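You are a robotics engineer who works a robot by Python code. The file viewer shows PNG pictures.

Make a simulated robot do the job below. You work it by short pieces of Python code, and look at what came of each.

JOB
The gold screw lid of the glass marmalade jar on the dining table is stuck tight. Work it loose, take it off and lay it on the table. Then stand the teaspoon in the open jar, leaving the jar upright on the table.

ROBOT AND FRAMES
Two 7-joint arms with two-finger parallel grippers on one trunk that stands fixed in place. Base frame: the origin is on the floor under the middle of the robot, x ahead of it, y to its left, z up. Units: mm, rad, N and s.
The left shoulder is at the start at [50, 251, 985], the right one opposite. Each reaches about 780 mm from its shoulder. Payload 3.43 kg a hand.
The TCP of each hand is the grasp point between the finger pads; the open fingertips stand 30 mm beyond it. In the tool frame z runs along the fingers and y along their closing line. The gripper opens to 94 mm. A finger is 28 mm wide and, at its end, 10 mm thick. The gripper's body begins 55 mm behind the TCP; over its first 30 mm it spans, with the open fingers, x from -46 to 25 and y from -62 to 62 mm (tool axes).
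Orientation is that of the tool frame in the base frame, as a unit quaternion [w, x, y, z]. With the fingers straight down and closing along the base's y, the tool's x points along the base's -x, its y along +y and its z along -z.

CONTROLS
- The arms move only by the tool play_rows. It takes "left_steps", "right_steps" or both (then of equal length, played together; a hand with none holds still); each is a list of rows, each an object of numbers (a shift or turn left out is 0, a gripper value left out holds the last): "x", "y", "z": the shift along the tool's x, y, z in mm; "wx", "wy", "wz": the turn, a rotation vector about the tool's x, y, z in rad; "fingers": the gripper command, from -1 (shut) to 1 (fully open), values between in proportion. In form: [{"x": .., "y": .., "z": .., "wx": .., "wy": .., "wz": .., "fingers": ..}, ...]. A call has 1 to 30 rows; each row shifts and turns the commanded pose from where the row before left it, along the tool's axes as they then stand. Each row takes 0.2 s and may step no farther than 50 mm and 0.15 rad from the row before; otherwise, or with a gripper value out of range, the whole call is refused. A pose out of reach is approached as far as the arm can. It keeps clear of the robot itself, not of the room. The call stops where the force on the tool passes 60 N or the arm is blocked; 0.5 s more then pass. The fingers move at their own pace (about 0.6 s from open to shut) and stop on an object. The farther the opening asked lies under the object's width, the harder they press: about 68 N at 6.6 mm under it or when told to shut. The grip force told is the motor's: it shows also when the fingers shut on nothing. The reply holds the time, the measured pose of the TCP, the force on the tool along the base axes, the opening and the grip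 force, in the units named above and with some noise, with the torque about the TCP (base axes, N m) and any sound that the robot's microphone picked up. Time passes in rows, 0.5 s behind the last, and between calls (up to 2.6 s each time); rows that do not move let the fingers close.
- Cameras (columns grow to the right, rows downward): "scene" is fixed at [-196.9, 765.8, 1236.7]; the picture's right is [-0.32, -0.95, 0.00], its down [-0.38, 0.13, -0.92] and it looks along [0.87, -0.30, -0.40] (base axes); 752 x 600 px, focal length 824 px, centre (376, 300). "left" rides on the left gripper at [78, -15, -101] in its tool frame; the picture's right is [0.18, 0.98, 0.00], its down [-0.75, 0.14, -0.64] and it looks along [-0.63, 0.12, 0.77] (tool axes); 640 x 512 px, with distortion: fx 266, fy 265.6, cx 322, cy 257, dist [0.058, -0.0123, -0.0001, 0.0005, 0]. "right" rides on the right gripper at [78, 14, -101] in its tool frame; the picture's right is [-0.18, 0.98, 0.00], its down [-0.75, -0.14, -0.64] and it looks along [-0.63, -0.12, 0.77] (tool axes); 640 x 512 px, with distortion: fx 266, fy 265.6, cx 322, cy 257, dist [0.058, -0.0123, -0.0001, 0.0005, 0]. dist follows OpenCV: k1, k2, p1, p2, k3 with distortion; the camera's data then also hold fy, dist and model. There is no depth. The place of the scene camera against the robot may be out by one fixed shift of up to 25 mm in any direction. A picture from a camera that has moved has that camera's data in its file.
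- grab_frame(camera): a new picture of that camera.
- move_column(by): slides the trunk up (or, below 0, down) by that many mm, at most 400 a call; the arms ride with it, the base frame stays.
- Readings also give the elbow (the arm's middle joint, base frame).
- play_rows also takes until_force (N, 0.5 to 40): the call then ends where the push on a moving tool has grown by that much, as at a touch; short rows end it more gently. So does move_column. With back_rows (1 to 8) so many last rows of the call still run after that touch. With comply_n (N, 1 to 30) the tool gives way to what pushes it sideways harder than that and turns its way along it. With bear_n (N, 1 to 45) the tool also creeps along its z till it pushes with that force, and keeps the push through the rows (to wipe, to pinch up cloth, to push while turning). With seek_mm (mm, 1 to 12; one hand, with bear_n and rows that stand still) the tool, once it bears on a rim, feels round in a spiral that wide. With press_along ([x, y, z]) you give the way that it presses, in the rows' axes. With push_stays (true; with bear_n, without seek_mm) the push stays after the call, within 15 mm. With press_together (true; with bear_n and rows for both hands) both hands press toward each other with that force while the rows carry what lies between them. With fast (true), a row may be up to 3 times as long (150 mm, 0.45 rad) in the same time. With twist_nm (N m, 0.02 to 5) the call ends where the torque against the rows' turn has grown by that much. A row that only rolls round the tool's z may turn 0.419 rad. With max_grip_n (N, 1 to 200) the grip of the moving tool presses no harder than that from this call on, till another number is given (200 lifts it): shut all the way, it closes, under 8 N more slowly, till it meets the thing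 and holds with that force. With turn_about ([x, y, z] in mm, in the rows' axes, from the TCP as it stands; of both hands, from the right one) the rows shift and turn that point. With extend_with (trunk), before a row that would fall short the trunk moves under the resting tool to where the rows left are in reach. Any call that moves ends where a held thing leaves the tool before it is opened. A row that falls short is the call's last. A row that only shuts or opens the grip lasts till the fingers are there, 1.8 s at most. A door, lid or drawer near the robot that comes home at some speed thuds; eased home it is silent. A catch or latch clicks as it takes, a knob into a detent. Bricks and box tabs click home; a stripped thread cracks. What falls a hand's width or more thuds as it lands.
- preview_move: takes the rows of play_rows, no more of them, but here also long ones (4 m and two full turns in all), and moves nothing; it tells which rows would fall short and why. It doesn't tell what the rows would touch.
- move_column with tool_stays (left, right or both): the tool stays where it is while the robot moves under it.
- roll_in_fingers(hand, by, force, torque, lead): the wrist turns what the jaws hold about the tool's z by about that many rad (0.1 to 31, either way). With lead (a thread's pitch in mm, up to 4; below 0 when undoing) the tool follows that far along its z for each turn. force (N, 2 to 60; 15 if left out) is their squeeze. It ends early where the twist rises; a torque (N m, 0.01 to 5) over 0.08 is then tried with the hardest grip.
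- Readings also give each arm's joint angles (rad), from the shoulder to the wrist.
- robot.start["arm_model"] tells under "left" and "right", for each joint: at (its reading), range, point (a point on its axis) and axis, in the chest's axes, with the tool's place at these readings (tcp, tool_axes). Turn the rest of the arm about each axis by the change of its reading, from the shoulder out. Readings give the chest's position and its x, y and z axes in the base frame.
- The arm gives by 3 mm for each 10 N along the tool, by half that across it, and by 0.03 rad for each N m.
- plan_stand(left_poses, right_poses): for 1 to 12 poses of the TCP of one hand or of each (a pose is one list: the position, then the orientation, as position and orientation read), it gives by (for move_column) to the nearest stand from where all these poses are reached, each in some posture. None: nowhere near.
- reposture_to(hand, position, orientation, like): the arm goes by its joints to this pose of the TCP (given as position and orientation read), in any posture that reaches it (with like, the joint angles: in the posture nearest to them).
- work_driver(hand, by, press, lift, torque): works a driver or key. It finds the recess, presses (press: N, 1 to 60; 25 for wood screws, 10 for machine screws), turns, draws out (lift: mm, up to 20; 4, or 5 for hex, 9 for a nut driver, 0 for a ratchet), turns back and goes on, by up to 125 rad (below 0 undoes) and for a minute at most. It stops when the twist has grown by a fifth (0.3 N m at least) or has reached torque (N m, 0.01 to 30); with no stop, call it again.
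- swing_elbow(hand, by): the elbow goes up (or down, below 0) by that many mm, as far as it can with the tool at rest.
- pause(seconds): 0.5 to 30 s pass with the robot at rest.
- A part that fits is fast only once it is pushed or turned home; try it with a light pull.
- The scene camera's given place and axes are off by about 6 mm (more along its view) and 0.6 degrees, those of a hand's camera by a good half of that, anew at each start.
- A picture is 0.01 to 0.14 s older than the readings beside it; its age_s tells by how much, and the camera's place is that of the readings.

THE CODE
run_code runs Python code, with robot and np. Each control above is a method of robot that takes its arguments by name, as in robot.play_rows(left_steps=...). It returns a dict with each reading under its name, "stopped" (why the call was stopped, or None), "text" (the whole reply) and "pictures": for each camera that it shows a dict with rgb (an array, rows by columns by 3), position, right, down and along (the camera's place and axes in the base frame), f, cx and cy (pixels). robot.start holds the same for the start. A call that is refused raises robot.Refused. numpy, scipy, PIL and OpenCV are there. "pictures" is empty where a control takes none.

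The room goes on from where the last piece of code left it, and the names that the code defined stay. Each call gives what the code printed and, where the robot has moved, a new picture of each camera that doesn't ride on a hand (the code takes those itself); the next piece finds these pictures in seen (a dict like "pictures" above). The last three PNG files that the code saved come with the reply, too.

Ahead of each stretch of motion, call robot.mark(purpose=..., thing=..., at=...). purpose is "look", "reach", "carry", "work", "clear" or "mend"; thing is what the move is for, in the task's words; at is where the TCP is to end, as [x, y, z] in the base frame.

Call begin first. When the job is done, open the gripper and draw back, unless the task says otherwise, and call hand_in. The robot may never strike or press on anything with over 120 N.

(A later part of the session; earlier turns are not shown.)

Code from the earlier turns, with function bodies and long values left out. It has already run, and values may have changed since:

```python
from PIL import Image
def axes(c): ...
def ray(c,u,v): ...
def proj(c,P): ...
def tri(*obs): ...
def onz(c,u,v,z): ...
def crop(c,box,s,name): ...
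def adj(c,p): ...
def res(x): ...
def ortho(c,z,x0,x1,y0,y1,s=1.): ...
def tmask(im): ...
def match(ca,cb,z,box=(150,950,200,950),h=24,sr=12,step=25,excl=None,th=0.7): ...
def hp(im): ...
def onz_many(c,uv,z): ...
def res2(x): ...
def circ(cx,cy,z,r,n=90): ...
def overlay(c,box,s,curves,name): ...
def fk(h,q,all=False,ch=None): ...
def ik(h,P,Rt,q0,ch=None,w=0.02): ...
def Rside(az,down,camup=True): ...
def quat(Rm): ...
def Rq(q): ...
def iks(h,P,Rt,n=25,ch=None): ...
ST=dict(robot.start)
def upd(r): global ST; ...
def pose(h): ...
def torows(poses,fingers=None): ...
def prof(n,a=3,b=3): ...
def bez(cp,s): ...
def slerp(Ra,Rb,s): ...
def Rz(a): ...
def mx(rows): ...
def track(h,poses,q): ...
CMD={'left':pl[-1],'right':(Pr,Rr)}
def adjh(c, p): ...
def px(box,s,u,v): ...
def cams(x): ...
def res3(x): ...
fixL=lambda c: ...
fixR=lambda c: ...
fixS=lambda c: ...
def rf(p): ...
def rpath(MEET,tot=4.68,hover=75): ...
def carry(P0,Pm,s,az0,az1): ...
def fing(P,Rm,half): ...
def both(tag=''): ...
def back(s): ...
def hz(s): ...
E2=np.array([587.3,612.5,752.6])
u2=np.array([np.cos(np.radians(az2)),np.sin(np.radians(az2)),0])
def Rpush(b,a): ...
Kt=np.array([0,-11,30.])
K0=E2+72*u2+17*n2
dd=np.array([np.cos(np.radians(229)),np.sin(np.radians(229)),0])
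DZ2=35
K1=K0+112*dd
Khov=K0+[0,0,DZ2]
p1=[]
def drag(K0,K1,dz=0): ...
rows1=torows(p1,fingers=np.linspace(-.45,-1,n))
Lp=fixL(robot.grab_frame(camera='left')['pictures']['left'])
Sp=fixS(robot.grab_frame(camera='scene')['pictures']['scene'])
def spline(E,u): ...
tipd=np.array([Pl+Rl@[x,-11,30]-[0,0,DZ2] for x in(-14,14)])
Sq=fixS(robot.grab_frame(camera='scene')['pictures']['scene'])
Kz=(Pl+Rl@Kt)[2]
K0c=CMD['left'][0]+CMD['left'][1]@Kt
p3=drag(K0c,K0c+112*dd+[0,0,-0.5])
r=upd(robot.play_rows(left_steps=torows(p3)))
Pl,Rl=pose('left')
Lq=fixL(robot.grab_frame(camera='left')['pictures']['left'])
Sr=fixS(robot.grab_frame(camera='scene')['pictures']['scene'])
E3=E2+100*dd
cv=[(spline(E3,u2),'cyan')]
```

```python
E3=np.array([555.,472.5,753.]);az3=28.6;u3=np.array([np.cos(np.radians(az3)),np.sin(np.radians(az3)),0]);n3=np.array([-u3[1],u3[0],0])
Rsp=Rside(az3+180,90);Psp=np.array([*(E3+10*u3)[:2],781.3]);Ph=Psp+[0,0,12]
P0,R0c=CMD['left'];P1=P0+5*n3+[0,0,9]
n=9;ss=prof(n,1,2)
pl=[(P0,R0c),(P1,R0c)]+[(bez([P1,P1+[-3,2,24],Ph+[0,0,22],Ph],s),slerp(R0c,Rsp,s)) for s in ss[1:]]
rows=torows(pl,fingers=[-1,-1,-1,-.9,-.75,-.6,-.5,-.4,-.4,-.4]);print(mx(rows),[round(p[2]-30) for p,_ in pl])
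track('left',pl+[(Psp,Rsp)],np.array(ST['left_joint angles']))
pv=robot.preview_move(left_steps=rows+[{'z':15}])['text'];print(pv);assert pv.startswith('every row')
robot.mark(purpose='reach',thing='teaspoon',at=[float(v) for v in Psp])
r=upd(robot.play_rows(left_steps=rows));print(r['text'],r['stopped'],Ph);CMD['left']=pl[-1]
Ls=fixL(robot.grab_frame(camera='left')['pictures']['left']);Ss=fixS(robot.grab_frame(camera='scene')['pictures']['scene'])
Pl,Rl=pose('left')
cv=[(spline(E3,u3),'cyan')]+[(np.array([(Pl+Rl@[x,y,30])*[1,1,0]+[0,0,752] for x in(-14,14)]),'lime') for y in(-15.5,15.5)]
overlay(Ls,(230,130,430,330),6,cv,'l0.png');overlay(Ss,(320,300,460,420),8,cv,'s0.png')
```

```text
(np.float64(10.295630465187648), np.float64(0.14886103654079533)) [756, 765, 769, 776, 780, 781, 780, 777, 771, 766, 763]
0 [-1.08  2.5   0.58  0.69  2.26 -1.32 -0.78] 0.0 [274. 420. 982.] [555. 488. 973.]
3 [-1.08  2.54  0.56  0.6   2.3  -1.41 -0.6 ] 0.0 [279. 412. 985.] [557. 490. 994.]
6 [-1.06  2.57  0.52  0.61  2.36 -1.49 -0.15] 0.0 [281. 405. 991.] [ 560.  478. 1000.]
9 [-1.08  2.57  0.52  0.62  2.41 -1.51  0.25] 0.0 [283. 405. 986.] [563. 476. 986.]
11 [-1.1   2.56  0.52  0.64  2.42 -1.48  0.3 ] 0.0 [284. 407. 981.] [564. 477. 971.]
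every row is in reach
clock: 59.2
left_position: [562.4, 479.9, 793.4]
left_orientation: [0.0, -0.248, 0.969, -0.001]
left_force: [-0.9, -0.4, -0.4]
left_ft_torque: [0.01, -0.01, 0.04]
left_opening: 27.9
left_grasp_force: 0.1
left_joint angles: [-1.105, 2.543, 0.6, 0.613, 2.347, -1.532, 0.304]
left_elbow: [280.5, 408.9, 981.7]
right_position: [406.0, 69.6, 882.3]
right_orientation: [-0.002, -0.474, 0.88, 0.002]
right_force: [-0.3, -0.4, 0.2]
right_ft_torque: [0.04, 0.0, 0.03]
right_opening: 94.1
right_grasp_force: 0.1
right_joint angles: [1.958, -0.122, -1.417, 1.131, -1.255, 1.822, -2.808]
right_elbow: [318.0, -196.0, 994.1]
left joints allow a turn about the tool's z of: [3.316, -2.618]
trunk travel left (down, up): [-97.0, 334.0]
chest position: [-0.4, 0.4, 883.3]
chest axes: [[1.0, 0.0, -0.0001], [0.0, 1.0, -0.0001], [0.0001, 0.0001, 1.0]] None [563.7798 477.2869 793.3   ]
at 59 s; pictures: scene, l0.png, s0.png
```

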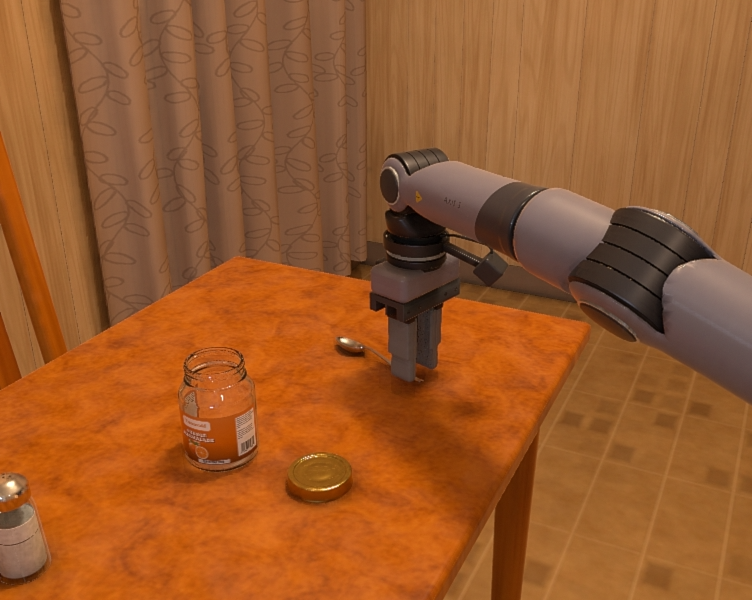

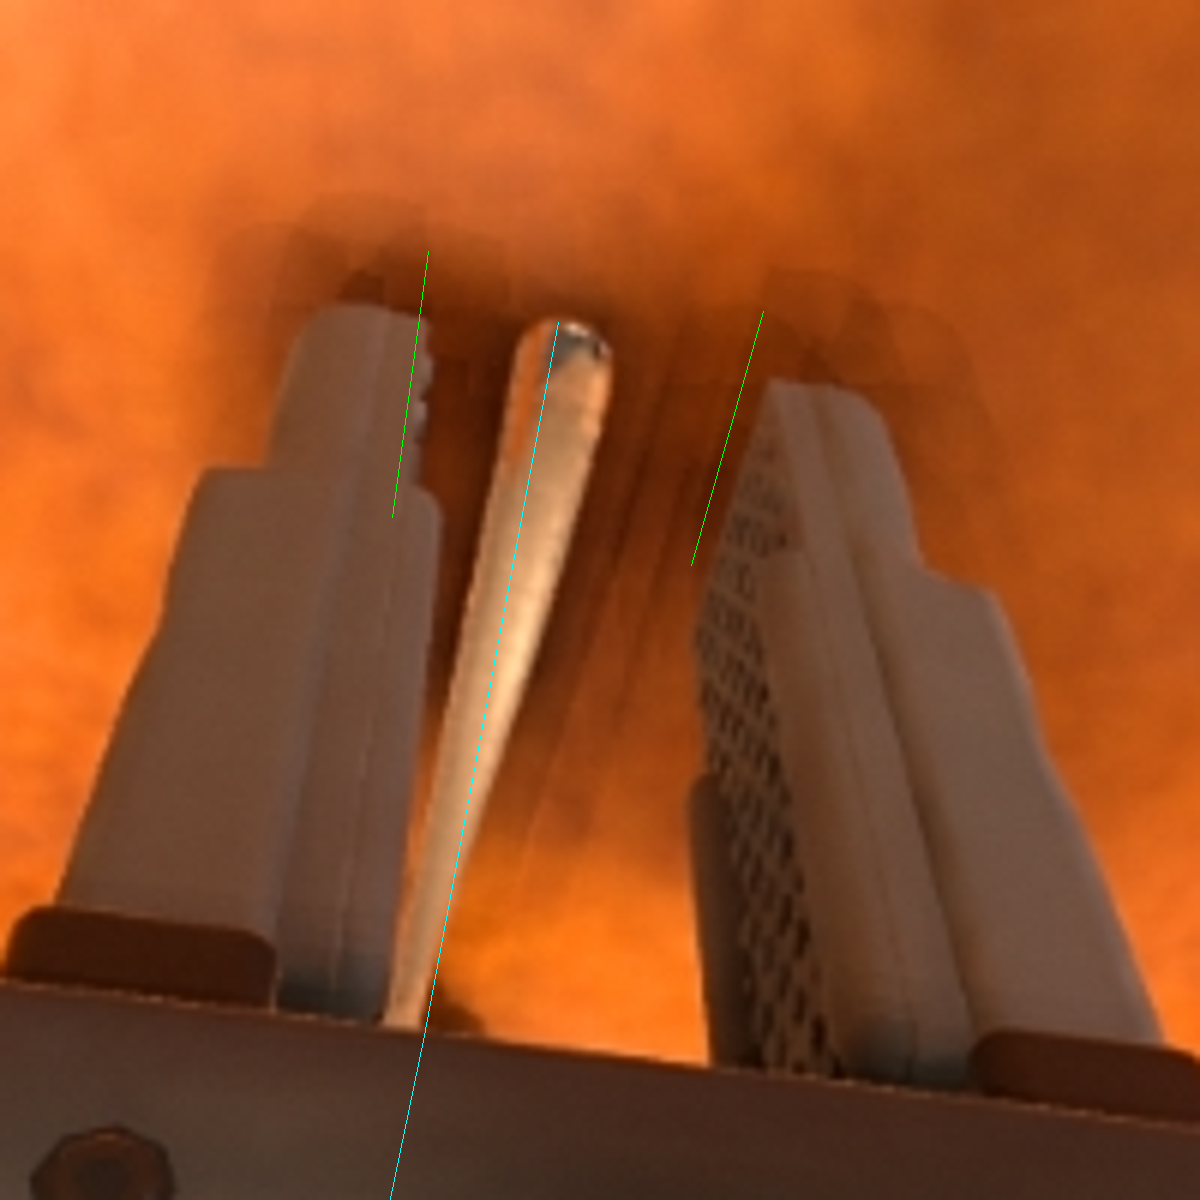

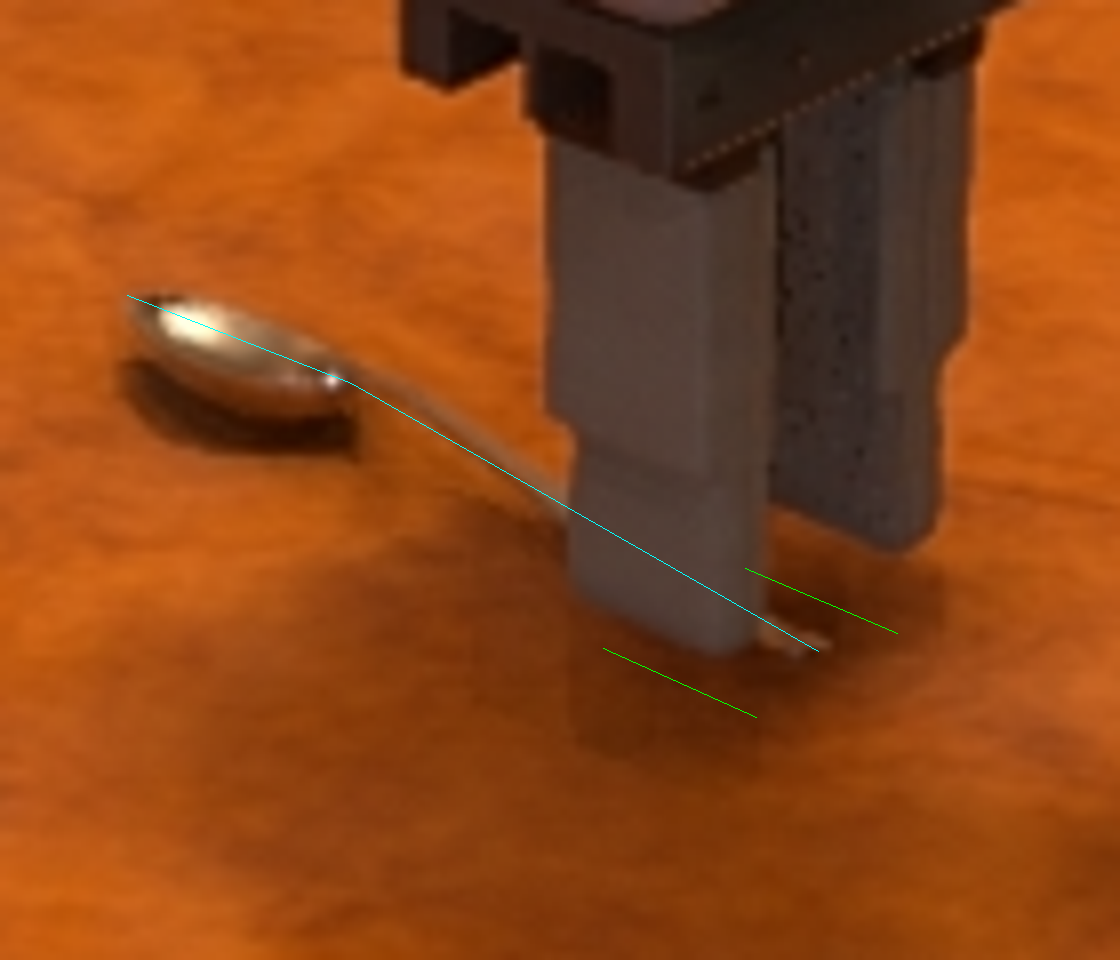

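```python
rows=[{'y':-1.8,'z':4},{'y':-1.0,'z':4},{'z':2.5},{'z':1.5},{'z':1.2},{'z':1.2},{'z':1.2}]
r=upd(robot.play_rows(left_steps=rows,until_force=2.5));print(ST['left_position'],ST['left_force'],r['stopped'])
assert r['stopped'] and ST['left_position'][2]<783
r=upd(robot.play_rows(left_steps=[{'fingers':-1}],max_grip_n=35));print(r['text'],r['stopped'])
Lt=fixL(robot.grab_frame(camera='left')['pictures']['left']);St=fixS(robot.grab_frame(camera='scene')['pictures']['scene'])
crop(Lt,(230,130,430,330),6,'l0.png');crop(St,(320,300,460,420),8,'s0.png')
```

```text
[564.7, 475.0, 779.7] [-0.1, 0.0, 0.6] stopped in row 7 (left hand): the force on the tool changed by as much as was asked; the commanded pose now lies on the row's line, as far along as the tool got
clock: 62.8
left_position: [564.6, 475.1, 779.8]
left_orientation: [0.0, -0.246, 0.969, -0.001]
left_force: [-0.2, 0.0, 0.2]
left_mean force: [0.0, 0.16, 0.3]
left_ft_torque: [0.0, 0.04, -0.03]
left_opening: 8.0
left_grasp_force: 43.7
left_joint angles: [-1.117, 2.534, 0.602, 0.648, 2.342, -1.496, 0.321]
left_elbow: [283.6, 411.9, 977.8]
right_position: [406.0, 69.5, 882.2]
right_orientation: [-0.002, -0.474, 0.88, 0.001]
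right_force: [-0.1, 0.1, -0.5]
right_mean force: [-0.08, 0.04, 0.08]
right_ft_torque: [-0.01, 0.02, 0.01]
right_opening: 94.1
right_grasp_force: 0.3
right_joint angles: [1.958, -0.122, -1.417, 1.131, -1.255, 1.822, -2.806]
right_elbow: [318.0, -196.0, 994.1]
left joints allow a turn about the tool's z of: [3.316, -2.618]
trunk travel left (down, up): [-98.0, 334.0]
chest position: [-0.4, 0.4, 883.3]
chest axes: [[1.0, 0.0, 0.0], [0.0, 1.0, 0.0], [0.0, 0.0, 1.0]] None
at 63 s; pictures: scene, l0.png, s0.png
```

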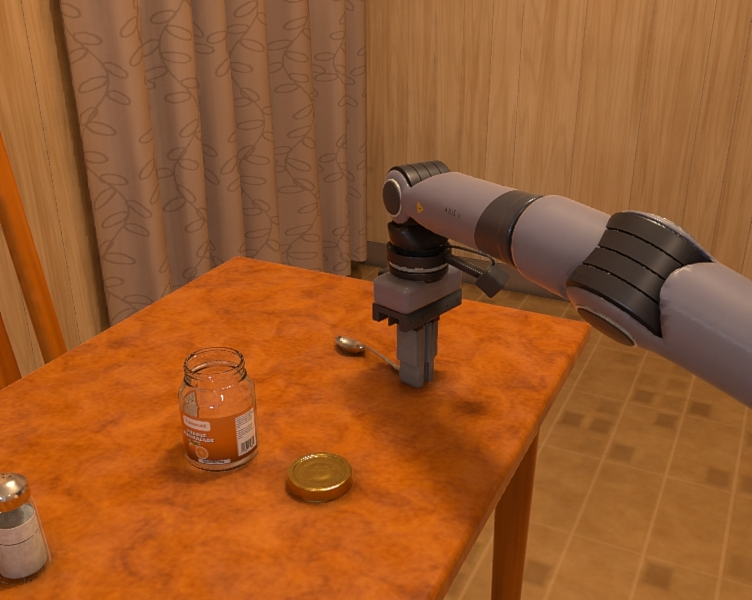

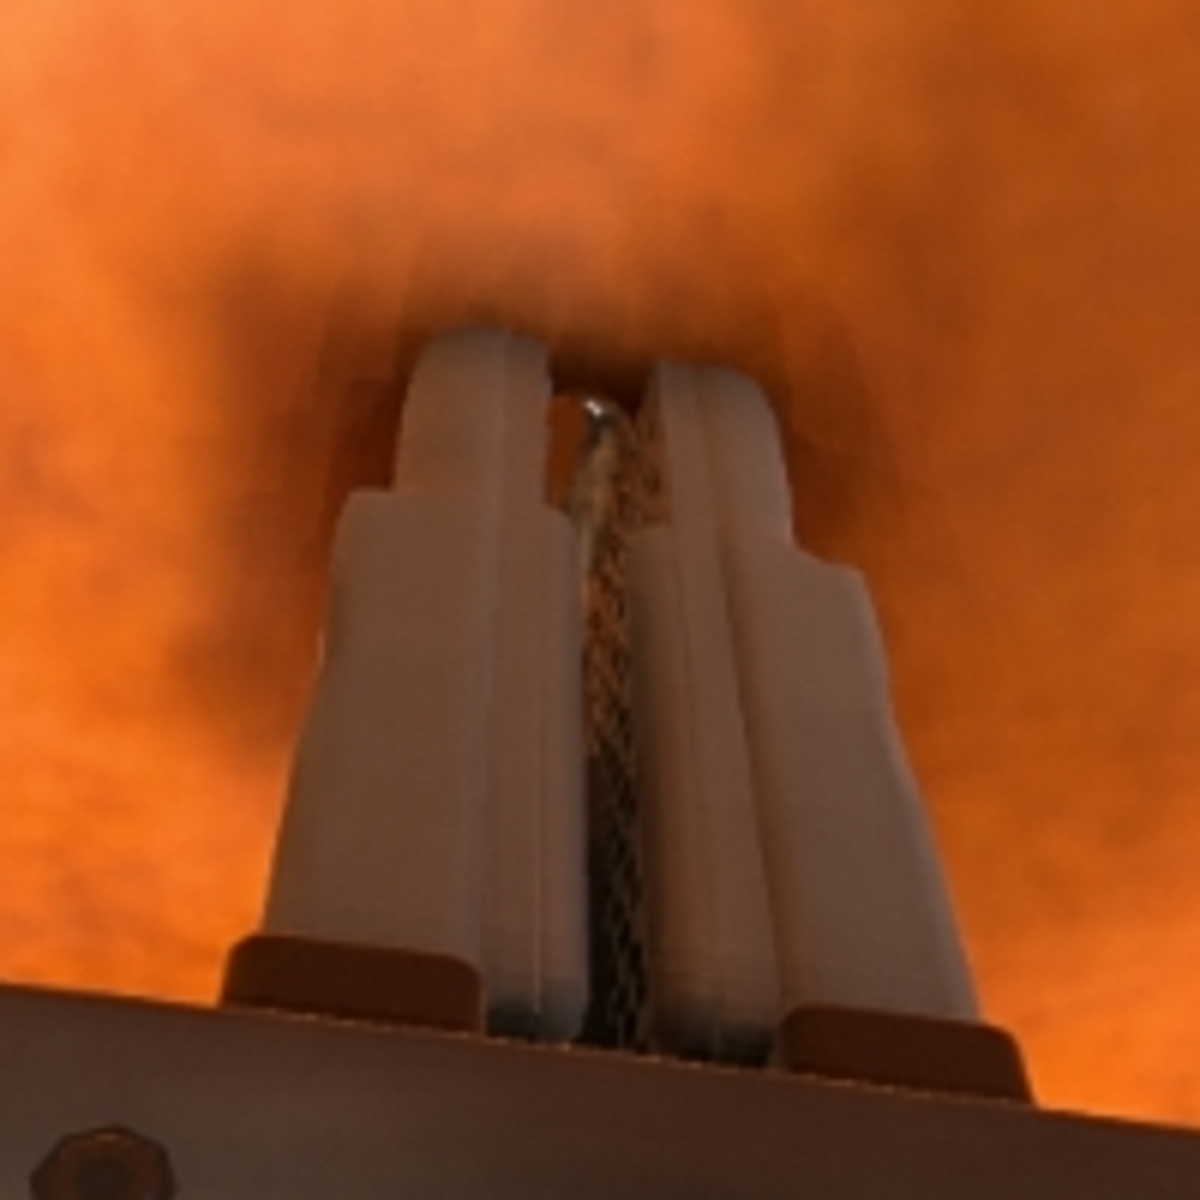

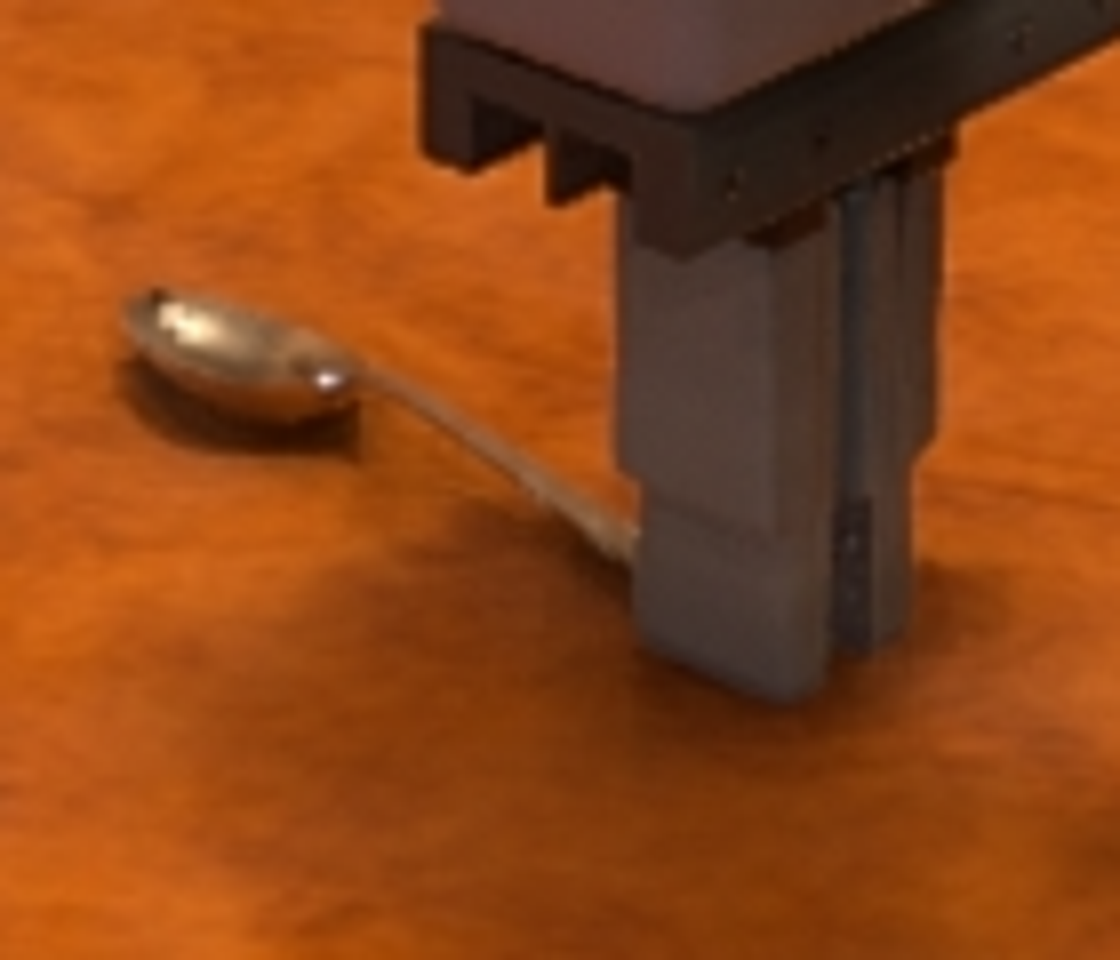

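```python
Pl,Rl=pose('left');P0=Pl.copy();R0c=CMD['left'][1];CH=np.array([0,0,883.3])
tipw=onz(St,*px((320,300),8,128,305),762);print('tip in tool',Rl.T@(tipw-Pl))
sp=np.array([[10,0,26.5],[-35,0,23],[-80,0,16.5],[-103,14.5,18],[-103,-14.5,18],[-102,0,29],[-127,0,18]])
AZI=65;Rin=Rside(AZI,10);outi=np.array([np.cos(np.radians(AZI)),np.sin(np.radians(AZI)),0])
Jm=np.array([493.6,706.3,0])
Phov=Jm+[0,0,872]-Rin@np.array([-127,0,20.]);print(Phov)
P1=P0+[-1,0,9];P2=P0+[-6,0,30]
n=22;ss=prof(n,1,4)
def pc_(s): return bez([P2,P2+[-35,10,110],Phov+[10,-110,25],Phov],s),slerp(R0c,Rin,s)
pc=[(P0,R0c),(P1,R0c),(P2,R0c)]+[pc_(s) for s in ss[1:]]
rowsC=torows(pc);print(mx(rowsC))
q=track('left',pc,np.array(ST['left_joint angles']))
for P,Rm in pc[::2]:
    W=P+sp@Rm.T;cam=P+Rm@[88,-15,-108];print(P.round(0),'low',W[:,2].min().round(0),'d jar',np.linalg.norm(W[:,:2]-Jm[:2],axis=1).min().round(0),'tip',W[-1].round(0),'cam',cam.round(0))
print(robot.preview_move(left_steps=rowsC+torows([pc[-1],(Phov+[0,0,-125],Rin)]))['text'])
```

```text
tip in tool [-125.363     4.5029   17.7296]
[ 494.5962  708.4363 1000.5435]
(np.float64(21.587032231867816), np.float64(0.13633332718011396))
0 [-1.12  2.54  0.6   0.65  2.34 -1.49  0.33] 0.0 [283. 411. 978.] [565. 475. 970.]
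3 [-1.06  2.56  0.59  0.61  2.32 -1.6   0.27] 0.0 [281. 404. 993.] [ 562.  470. 1008.]
6 [-1.15  2.57  1.15  0.53  1.62 -1.91 -0.03] 4.6 [290. 398. 981.] [ 568.  441. 1048.]
9 [-1.13  2.57  1.25  0.58  1.25 -2.01 -0.42] 6.9 [287. 397. 989.] [ 563.  422. 1071.]
12 [-1.1   2.57  1.25  0.59  0.96 -1.98 -0.86] 0.0 [285. 397. 995.] [ 559.  418. 1082.]
15 [-0.99  2.4   1.13  0.89  0.83 -1.87 -1.14] 0.0 [ 248.  439. 1003.] [ 527.  430. 1078.]
18 [-0.87  2.21  1.02  1.14  0.67 -1.66 -1.43] 0.0 [202. 480. 999.] [ 483.  463. 1064.]
21 [-0.76  2.01  0.95  1.28  0.53 -1.37 -1.74] 0.0 [155. 514. 977.] [ 436.  513. 1044.]
24 [-0.72  1.92  0.93  1.31  0.49 -1.22 -1.89] 0.0 [136. 525. 963.] [ 415.  539. 1034.]
[565. 475. 780.] low 751.0 d jar 229.0 tip [676. 536. 762.] cam [495. 420. 888.]
[559. 475. 810.] low 781.0 d jar 225.0 tip [670. 536. 792.] cam [489. 420. 918.]
[551. 479. 835.] low 801.0 d jar 230.0 tip [668. 524. 811.] cam [483. 424. 945.]
[541. 490. 868.] low 825.0 d jar 214.0 tip [662. 514. 832.] cam [477. 435. 980.]
[533. 506. 899.] low 846.0 d jar 191.0 tip [651. 511. 849.] cam [ 472.  450. 1012.]
[525. 526. 928.] low 862.0 d jar 164.0 tip [635. 515. 862.] cam [ 467.  468. 1041.]
[518. 551. 953.] low 872.0 d jar 134.0 tip [615. 528. 872.] cam [ 463.  490. 1067.]
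[512. 579. 974.] low 878.0 d jar 103.0 tip [591. 548. 878.] cam [ 459.  515. 1087.]
[507. 609. 990.] low 881.0 d jar 70.0 tip [566. 577. 881.] cam [ 456.  542. 1102.]
[ 502.  641. 1001.] low 881.0 d jar 38.0 tip [540. 614. 881.] cam [ 451.  571. 1111.]
[ 498.  675. 1004.] low 878.0 d jar 11.0 tip [515. 656. 878.] cam [ 447.  601. 1112.]
[ 496.  698. 1002.] low 875.0 d jar 10.0 tip [499. 690. 875.] cam [ 444.  623. 1109.]
[ 495.  708. 1001.] low 872.0 d jar 2.0 tip [493. 705. 872.] cam [ 443.  632. 1106.]
left hand would fall short: row 5, 6, 7, 8, 9, 10, 11, 12, 13, 14 (row 5: joint 1, 2 at its end (1 is at the shoulder); short by 9.0 mm and 0.07 rad; another posture of the arm reaches the last pose; with extend_with the robot looks for a place from which the rows are in reach)
at 63 s; pictures: scene
```

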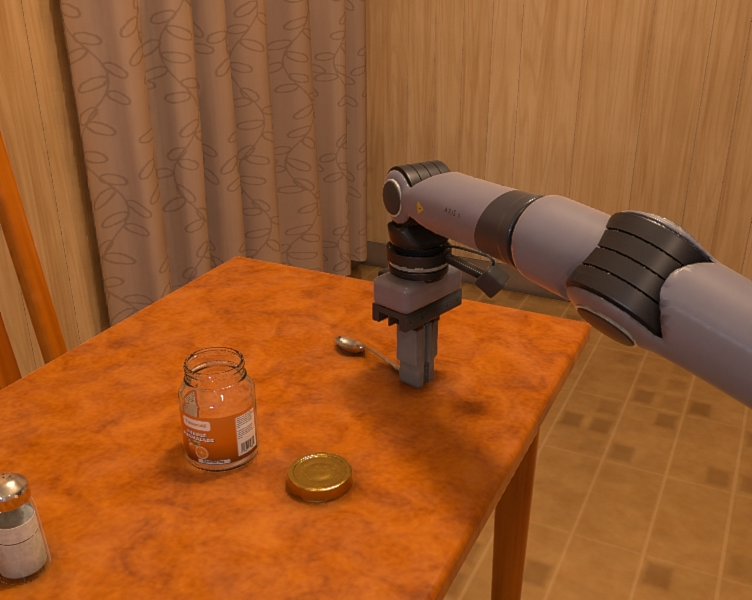

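```python
AZI=52;Rin=Rside(AZI,10);outi=np.array([np.cos(np.radians(AZI)),np.sin(np.radians(AZI)),0])
tip_t=np.array([-126.5,2.0,19.])
Phov=Jm+[0,0,875]-Rin@tip_t;print(Phov)
P1=P0+[-1,0,9];P2=P0+[-8,2,28]
qa,e,er=ik('left',P2,R0c,np.array(ST['left_joint angles']));print(qa,e)
qb,e,er=ik('left',Phov,Rin,np.array([-.3,2.2,.4,1.45,.7,-.9,-1.3]));print(qb,e)
qm=(qa+qb)/2+np.array([.22,-.02,0,.12,0,0,0])
n=23;ss=prof(n,1,4)
pj=[fk('left',bez([qa,qm,qb],s)) for s in ss]
pc=[(P0,R0c),(P1,R0c),(P2,R0c)]+pj[1:-1]+[(Phov,Rin)]
rowsC=torows(pc);print(mx(rowsC))
q=track('left',pc,np.array(ST['left_joint angles']))
for P,Rm in pc[::2]+pc[-1:]:
    W=P+sp@Rm.T;cam=P+Rm@[88,-15,-108];print(P.round(0),'low',W[:,2].min().round(0),'d jar',np.linalg.norm(W[:,:2]-Jm[:2],axis=1).min().round(0),'tip',W[-1].round(0),'cam',cam.round(0))
print(robot.preview_move(left_steps=rowsC+torows([pc[-1],(Phov+[0,0,-125],Rin)]))['text'])
```

```text
[ 494.028   710.0964 1002.8775]
[-1.0531  2.5266  0.5939  0.6675  2.3332 -1.5414  0.3281] 2.370828446838652e-05
[-0.1732  2.0897  0.0846  1.3755  0.765  -0.7941 -1.7409] 0.00011490363579833165
(np.float64(26.77394489102045), np.float64(0.15681613883781223))
0 [-1.12  2.54  0.6   0.65  2.34 -1.49  0.33] 0.0 [283. 411. 978.] [565. 475. 970.]
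3 [-1.02  2.52  0.58  0.69  2.3  -1.52  0.28] 0.0 [270. 417. 998.] [ 551.  480. 1006.]
6 [-0.84  2.45  0.5   0.82  2.07 -1.41 -0.03] 0.0 [ 237.  434. 1027.] [ 518.  496. 1047.]
9 [-0.67  2.39  0.41  0.94  1.85 -1.3  -0.33] 0.0 [ 203.  449. 1046.] [ 484.  511. 1072.]
12 [-0.53  2.33  0.32  1.06  1.64 -1.17 -0.63] 0.0 [ 172.  462. 1055.] [ 452.  526. 1082.]
15 [-0.4   2.29  0.21  1.16  1.44 -1.04 -0.93] 0.0 [ 145.  472. 1059.] [ 425.  539. 1081.]
18 [-0.29  2.27  0.08  1.25  1.24 -0.9  -1.2 ] 0.0 [ 124.  479. 1062.] [ 403.  549. 1070.]
21 [-0.21  2.27 -0.06  1.33  1.02 -0.75 -1.43] 0.0 [ 109.  480. 1065.] [ 387.  558. 1052.]
24 [-0.19  2.28 -0.14  1.37  0.86 -0.66 -1.52] 0.0 [ 105.  479. 1068.] [ 380.  562. 1038.]
25 [-0.18  2.28 -0.15  1.38  0.84 -0.65 -1.53] 0.0 [ 105.  479. 1068.] [ 379.  563. 1036.]
[565. 475. 780.] low 751.0 d jar 229.0 tip [676. 536. 762.] cam [495. 420. 888.]
[557. 477. 808.] low 779.0 d jar 222.0 tip [668. 538. 790.] cam [487. 422. 916.]
[552. 508. 834.] low 806.0 d jar 205.0 tip [673. 551. 828.] cam [468. 452. 931.]
[544. 547. 866.] low 839.0 d jar 159.0 tip [671. 564. 870.] cam [445. 495. 950.]
[534. 583. 896.] low 871.0 d jar 116.0 tip [662. 573. 901.] cam [425. 538. 972.]
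[523. 616. 923.] low 901.0 d jar 78.0 tip [646. 581. 918.] cam [409. 579. 995.]
[513. 644. 947.] low 916.0 d jar 45.0 tip [627. 589. 924.] cam [ 397.  614. 1020.]
[504. 667. 966.] low 917.0 d jar 19.0 tip [603. 600. 921.] cam [ 391.  642. 1045.]
[497. 686. 982.] low 911.0 d jar 11.0 tip [578. 616. 911.] cam [ 390.  660. 1070.]
[493. 699. 994.] low 898.0 d jar 21.0 tip [552. 637. 898.] cam [ 395.  669. 1090.]
[ 491.  707. 1001.] low 886.0 d jar 17.0 tip [526. 663. 886.] cam [ 405.  667. 1104.]
[ 492.  710. 1004.] low 878.0 d jar 3.0 tip [504. 689. 878.] cam [ 417.  657. 1110.]
[ 494.  710. 1003.] low 875.0 d jar 3.0 tip [493. 704. 875.] cam [ 425.  649. 1109.]
[ 494.  710. 1003.] low 875.0 d jar 2.0 tip [491. 707. 875.] cam [ 426.  648. 1108.]
every row is in reach
at 63 s; pictures: scene
```

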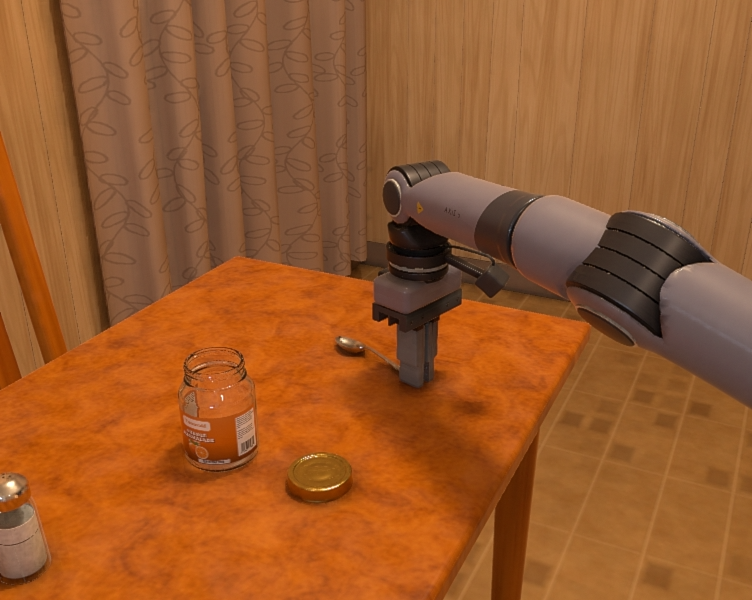

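```python
robot.mark(purpose='carry',thing='teaspoon',at=[497.,714.,884.])
r=upd(robot.play_rows(left_steps=torows([(P0,R0c),(P1,R0c),((P1+P2)/2+[0,0,2],R0c),(P2,R0c)])));print(ST['left_position'],ST['left_opening'],ST['left_grasp_force'],ST['left_force'],r['stopped']);CMD['left']=(P2,R0c)
Pl,Rl=pose('left');Su=fixS(robot.grab_frame(camera='scene')['pictures']['scene'])
overlay(Su,(320,280,460,400),8,[(Pl+sp[[0,1,2,6]]@Rl.T,'cyan')],'s0.png')
```

```text
[555.5, 479.5, 808.4] 8.0 43.8 [-0.2, 0.1, -0.3] None
at 64 s; pictures: scene, s0.png
```

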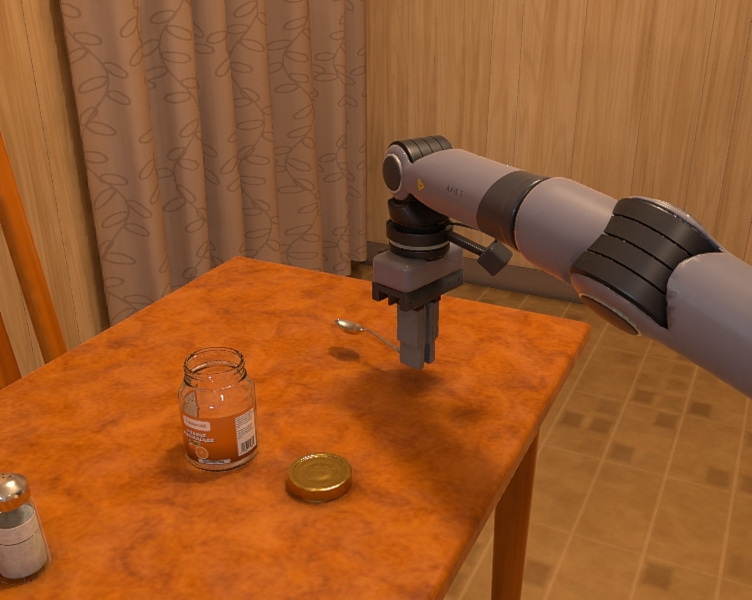

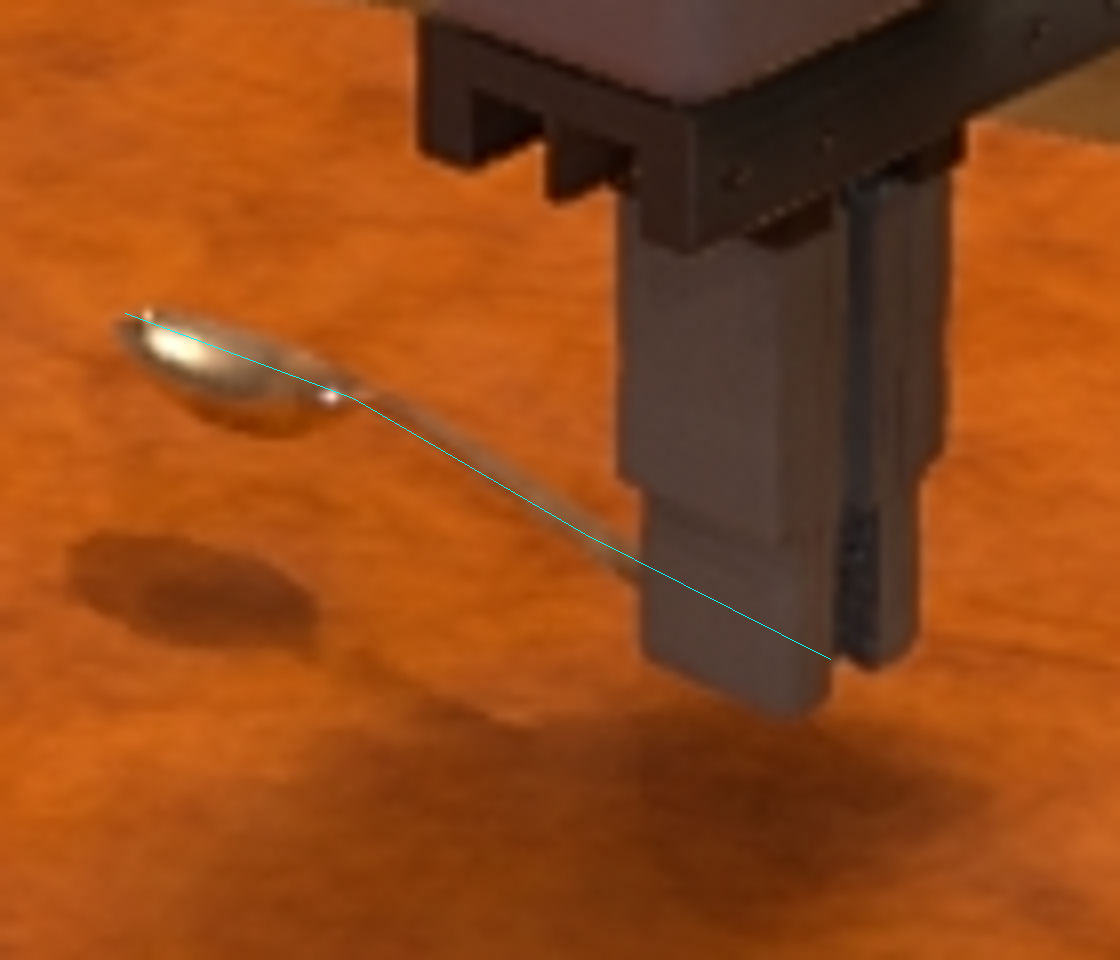

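```python
n=25;ss=prof(n,2,3)
pj=[fk('left',bez([qa,qm,qb],s)) for s in ss]
pc=[(P2,R0c)]+pj[1:-1]+[(Phov,Rin)]
rowsC=torows(pc);print(mx(rowsC))
pv=robot.preview_move(left_steps=rowsC)['text'];print(pv);assert pv.startswith('every row')
r=upd(robot.play_rows(left_steps=rowsC));print(r['text'],r['stopped'],Phov);CMD['left']=pc[-1]
Pl,Rl=pose('left');Sv=fixS(robot.grab_frame(camera='scene')['pictures']['scene']);Lv=fixL(robot.grab_frame(camera='left')['pictures']['left'])
cv=[(Pl+sp[[0,1,2,6]]@Rl.T,'cyan'),(circ(*Jm[:2],854,24),'lime')]
overlay(Sv,(130,170,310,400),5,cv,'s0.png');overlay(Lv,(200,130,440,340),5,cv,'l0.png')
```

```text
(np.float64(24.215252434595843), np.float64(0.14388272307681696))
every row is in reach
clock: 69.3
left_position: [493.6, 710.4, 1002.1]
left_orientation: [-0.279, 0.688, 0.334, 0.581]
left_force: [-0.4, 0.5, -0.3]
left_ft_torque: [0.0, -0.05, 0.0]
left_opening: 8.0
left_grasp_force: 43.7
left_joint angles: [-0.175, 2.255, -0.124, 1.37, 0.834, -0.658, -1.56]
left_elbow: [103.4, 481.2, 1060.4]
right_position: [406.0, 69.5, 882.2]
right_orientation: [-0.002, -0.474, 0.88, 0.001]
right_force: [-0.2, -0.1, 0.4]
right_ft_torque: [-0.02, -0.01, -0.01]
right_opening: 94.1
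right_grasp_force: 0.1
right_joint angles: [1.958, -0.124, -1.415, 1.129, -1.255, 1.824, -2.808]
right_elbow: [319.9, -197.4, 996.1]
left joints allow a turn about the tool's z of: [1.745, -5.061]
trunk travel left (down, up): [-98.0, 334.0]
chest position: [0.3, -1.0, 880.6]
chest axes: [[1.0, 0.0, -0.0001], [0.0, 1.0, 0.0], [0.0001, 0.0, 1.0]] None [ 494.028   710.0964 1002.8775]
at 69 s; pictures: scene, s0.png, l0.png
```

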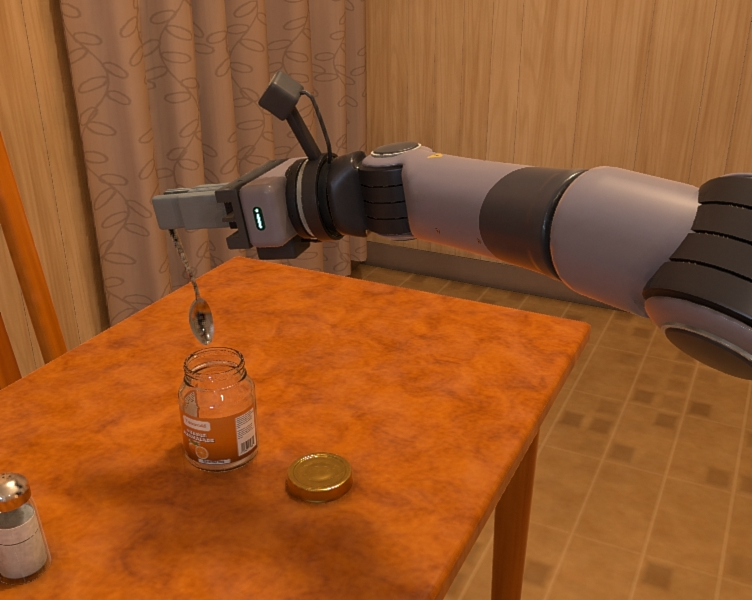

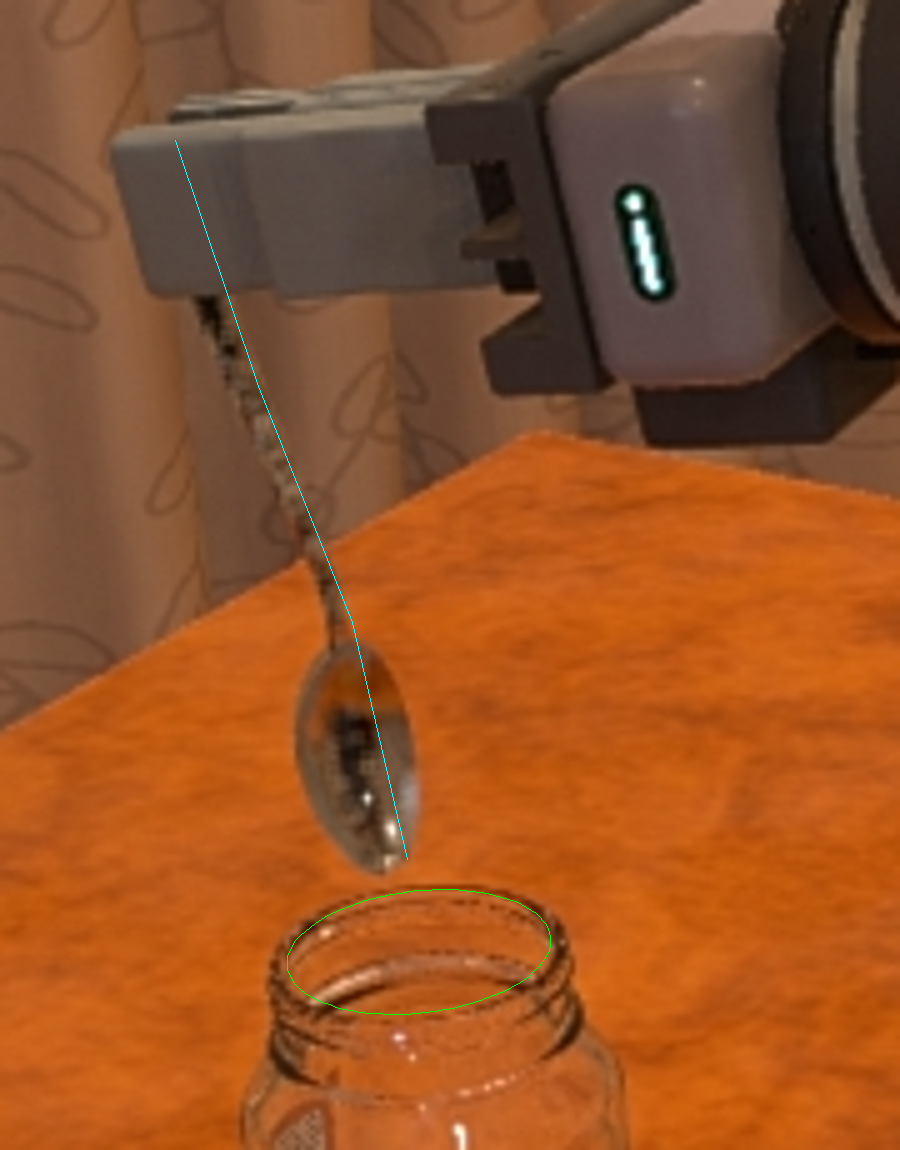

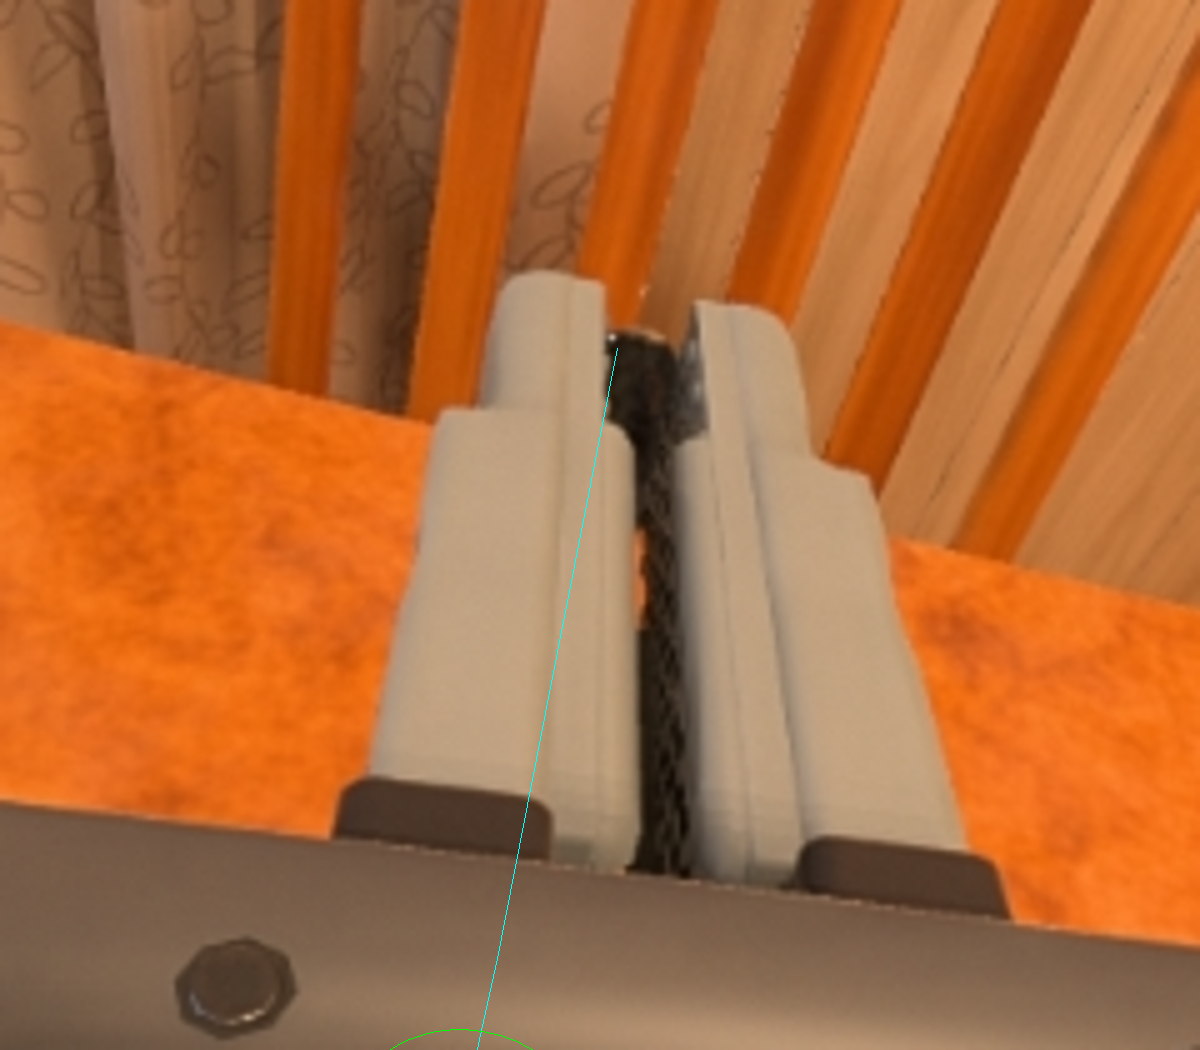

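```python
Pu,Ru=np.array([555.5,479.5,808.4]),R0c;Pv,Rv=Pl,Rl
def tooltri(a,b):
    A_=np.zeros((3,3));b_=np.zeros(3);rs=[]
    for (c,P,Rm,uv) in ((Su,Pu,Ru,px((320,280),8,*a)),(Sv,Pv,Rv,px((130,170),5,*b))):
        o,d=ray(c,*uv);o=Rm.T@(o-P);d=Rm.T@d;M=np.eye(3)-np.outer(d,d);A_+=M;b_+=M@o;rs.append((o,M))
    p=np.linalg.solve(A_,b_);return p.round(1),[round(float(np.linalg.norm(M@(p-o))),1) for o,M in rs]
print('tip',tooltri((118,322),(387,874)));print('neck',tooltri((358,392),(338,643)))
def ony(uv,y=0):
    o,d=ray(Sv,*px((130,170),5,*uv));o=Rv.T@(o-Pv);d=Rv.T@d;return (o+d*(y-o[1])/d[1]).round(1)
for uv in ((205,296),(240,390),(290,495),(325,590),(338,643),(387,874)): print(ony(uv))
# where the fingertip corners fall (to tell camera offset at this height)
for p in ([14,-15,30],[-14,-15,30],[14,-5,30]): print(p,((proj(Sv,Pv+Rv@p)[0]+.5-[130,170])*5).round(0))
```

```text
tip (array([-129.5,   -1.6,   21.4]), [0.7, 0.7])
neck (array([-82.4,  -3.7,  17.7]), [0.1, 0.1])
[-18.   0.  29.]
[-35.4   0.   26.9]
[-55.4   0.   22.4]
[-73.6   0.   20.3]
[-83.9   0.   20.6]
[-129.9    0.    23.2]
[14, -15, 30] [102. 145.]
[-14, -15, 30] [146. 302.]
[14, -5, 30] [136. 127.]
at 69 s; pictures: none, as the robot has not moved
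```

```python
P0,R0c=CMD['left'];off=Pv-P0;ry=Rin[:,1]
def tgt(o,z): return Jm+o*outi+0.7*ry+[0,0,z]-off
zs=[994,980,962,944,927,912,900,892];os_=[1.5,-.5,-1,-1,-.5,0,.3,.5];ds=[10,10,10,10.5,12,14,15.3,16]
pl=[(P0,R0c)]+[(tgt(o,z),Rside(AZI,d)) for z,o,d in zip(zs,os_,ds)]
pl[1]=((pl[1][0]+P0*[1,1,0]+[0,0,pl[1][0][2]])/2,pl[1][1])
spm=np.array([[-129.5,-1.5,21.5],[-104,13,20],[-104,-16,20],[-104,-1.5,31],[-83,-2,18.5],[-55,-1,23],[-35,0,27.5],[-24,0,29]])
for P,Rm in pl:
    W=P+off+spm@Rm.T;print(W[0,2].round(0),np.linalg.norm(W[:,:2]-Jm[:2],axis=1).round(0))
rows=torows(pl);pv=robot.preview_move(left_steps=rows)['text'];print(pv);assert pv.startswith('every row')
robot.mark(purpose='carry',thing='teaspoon',at=[float(v) for v in tgt(.5,885.4)+off])
r=upd(robot.play_rows(left_steps=rows));print(ST['left_position'],ST['left_force'],r['stopped']);CMD['left']=pl[-1]
assert r['stopped'] is None and np.linalg.norm(ST['left_force'])<2.5
P0,R0c=CMD['left']
r=upd(robot.play_rows(left_steps=torows([(P0+[0,0,-2.0*i],R0c) for i in range(7)]),until_force=1.5));print(r['text'],r['stopped'])
Pl,Rl=pose('left');Sw=fixS(robot.grab_frame(camera='scene')['pictures']['scene']);Lw=fixL(robot.grab_frame(camera='left')['pictures']['left'])
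W=Pl+spm@Rl.T;print(W.round(1),np.linalg.norm(W[:,:2]-Jm[:2],axis=1).round(1))
crop(Sw,(140,280,300,490),6,'s0.png');crop(Lw,(200,130,440,340),5,'l0.png')
```

```text
871.0 [ 4. 12. 19. 16.  8. 17. 24. 28.]
863.0 [ 3. 13. 17. 15.  7. 16. 23. 27.]
849.0 [ 2. 14. 15. 12.  4. 13. 21. 24.]
831.0 [ 2. 14. 15. 11.  3. 12. 20. 23.]
813.0 [ 4. 14. 15. 11.  2. 12. 20. 23.]
796.0 [ 6. 14. 16.  8.  1. 11. 19. 23.]
781.0 [10. 15. 16.  5.  2.  9. 18. 22.]
769.0 [13. 16. 17.  3.  4.  8. 18. 22.]
762.0 [15. 16. 18.  2.  5.  7. 17. 22.]
every row is in reach
[495.0, 706.7, 891.4] [-1.2, 0.8, -0.1] None
clock: 73.1
left_position: [495.2, 707.6, 883.2]
left_orientation: [-0.263, 0.719, 0.348, 0.542]
left_force: [0.3, 0.1, 0.6]
left_ft_torque: [-0.04, 0.03, 0.0]
left_opening: 8.0
left_grasp_force: 43.7
left_joint angles: [-0.288, 2.114, -0.119, 1.48, 0.632, -0.719, -1.37]
left_elbow: [112.7, 508.3, 1019.7]
right_position: [405.9, 69.5, 882.2]
right_orientation: [-0.002, -0.474, 0.88, 0.001]
right_force: [0.4, 0.1, -0.5]
right_ft_torque: [-0.03, -0.01, -0.02]
right_opening: 94.1
right_grasp_force: 0.0
right_joint angles: [1.958, -0.124, -1.415, 1.129, -1.255, 1.824, -2.808]
right_elbow: [319.9, -197.4, 996.1]
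left joints allow a turn about the tool's z of: [2.269, -4.887]
trunk travel left (down, up): [-97.0, 335.0]
chest position: [0.2, -1.0, 880.5]
chest axes: [[1.0, 0.0, 0.0], [0.0, 1.0, 0.0], [0.0, 0.0, 1.0]]
stopped in row 6 (left hand): the force on the tool changed by as much as was asked; the commanded pose now lies on the row's line, as far along as the tool got stopped in row 6 (left hand): the force on the tool changed by as much as was asked; the commanded pose now lies on the row's line, as far along as the tool got
[[484.7 696.9 752.8]
 [499.5 692.3 777.7]
 [476.8 710.2 777.7]
 [494.7 709.6 774.7]
 [490.5 704.9 798.3]
 [498.7 713.7 824. ]
 [505.6 720.8 842. ]
 [508.4 724.3 852.2]] [13.  15.2 17.3  3.4  3.4  9.  18.8 23.3]
at 73 s; pictures: scene, s0.png, l0.png
```

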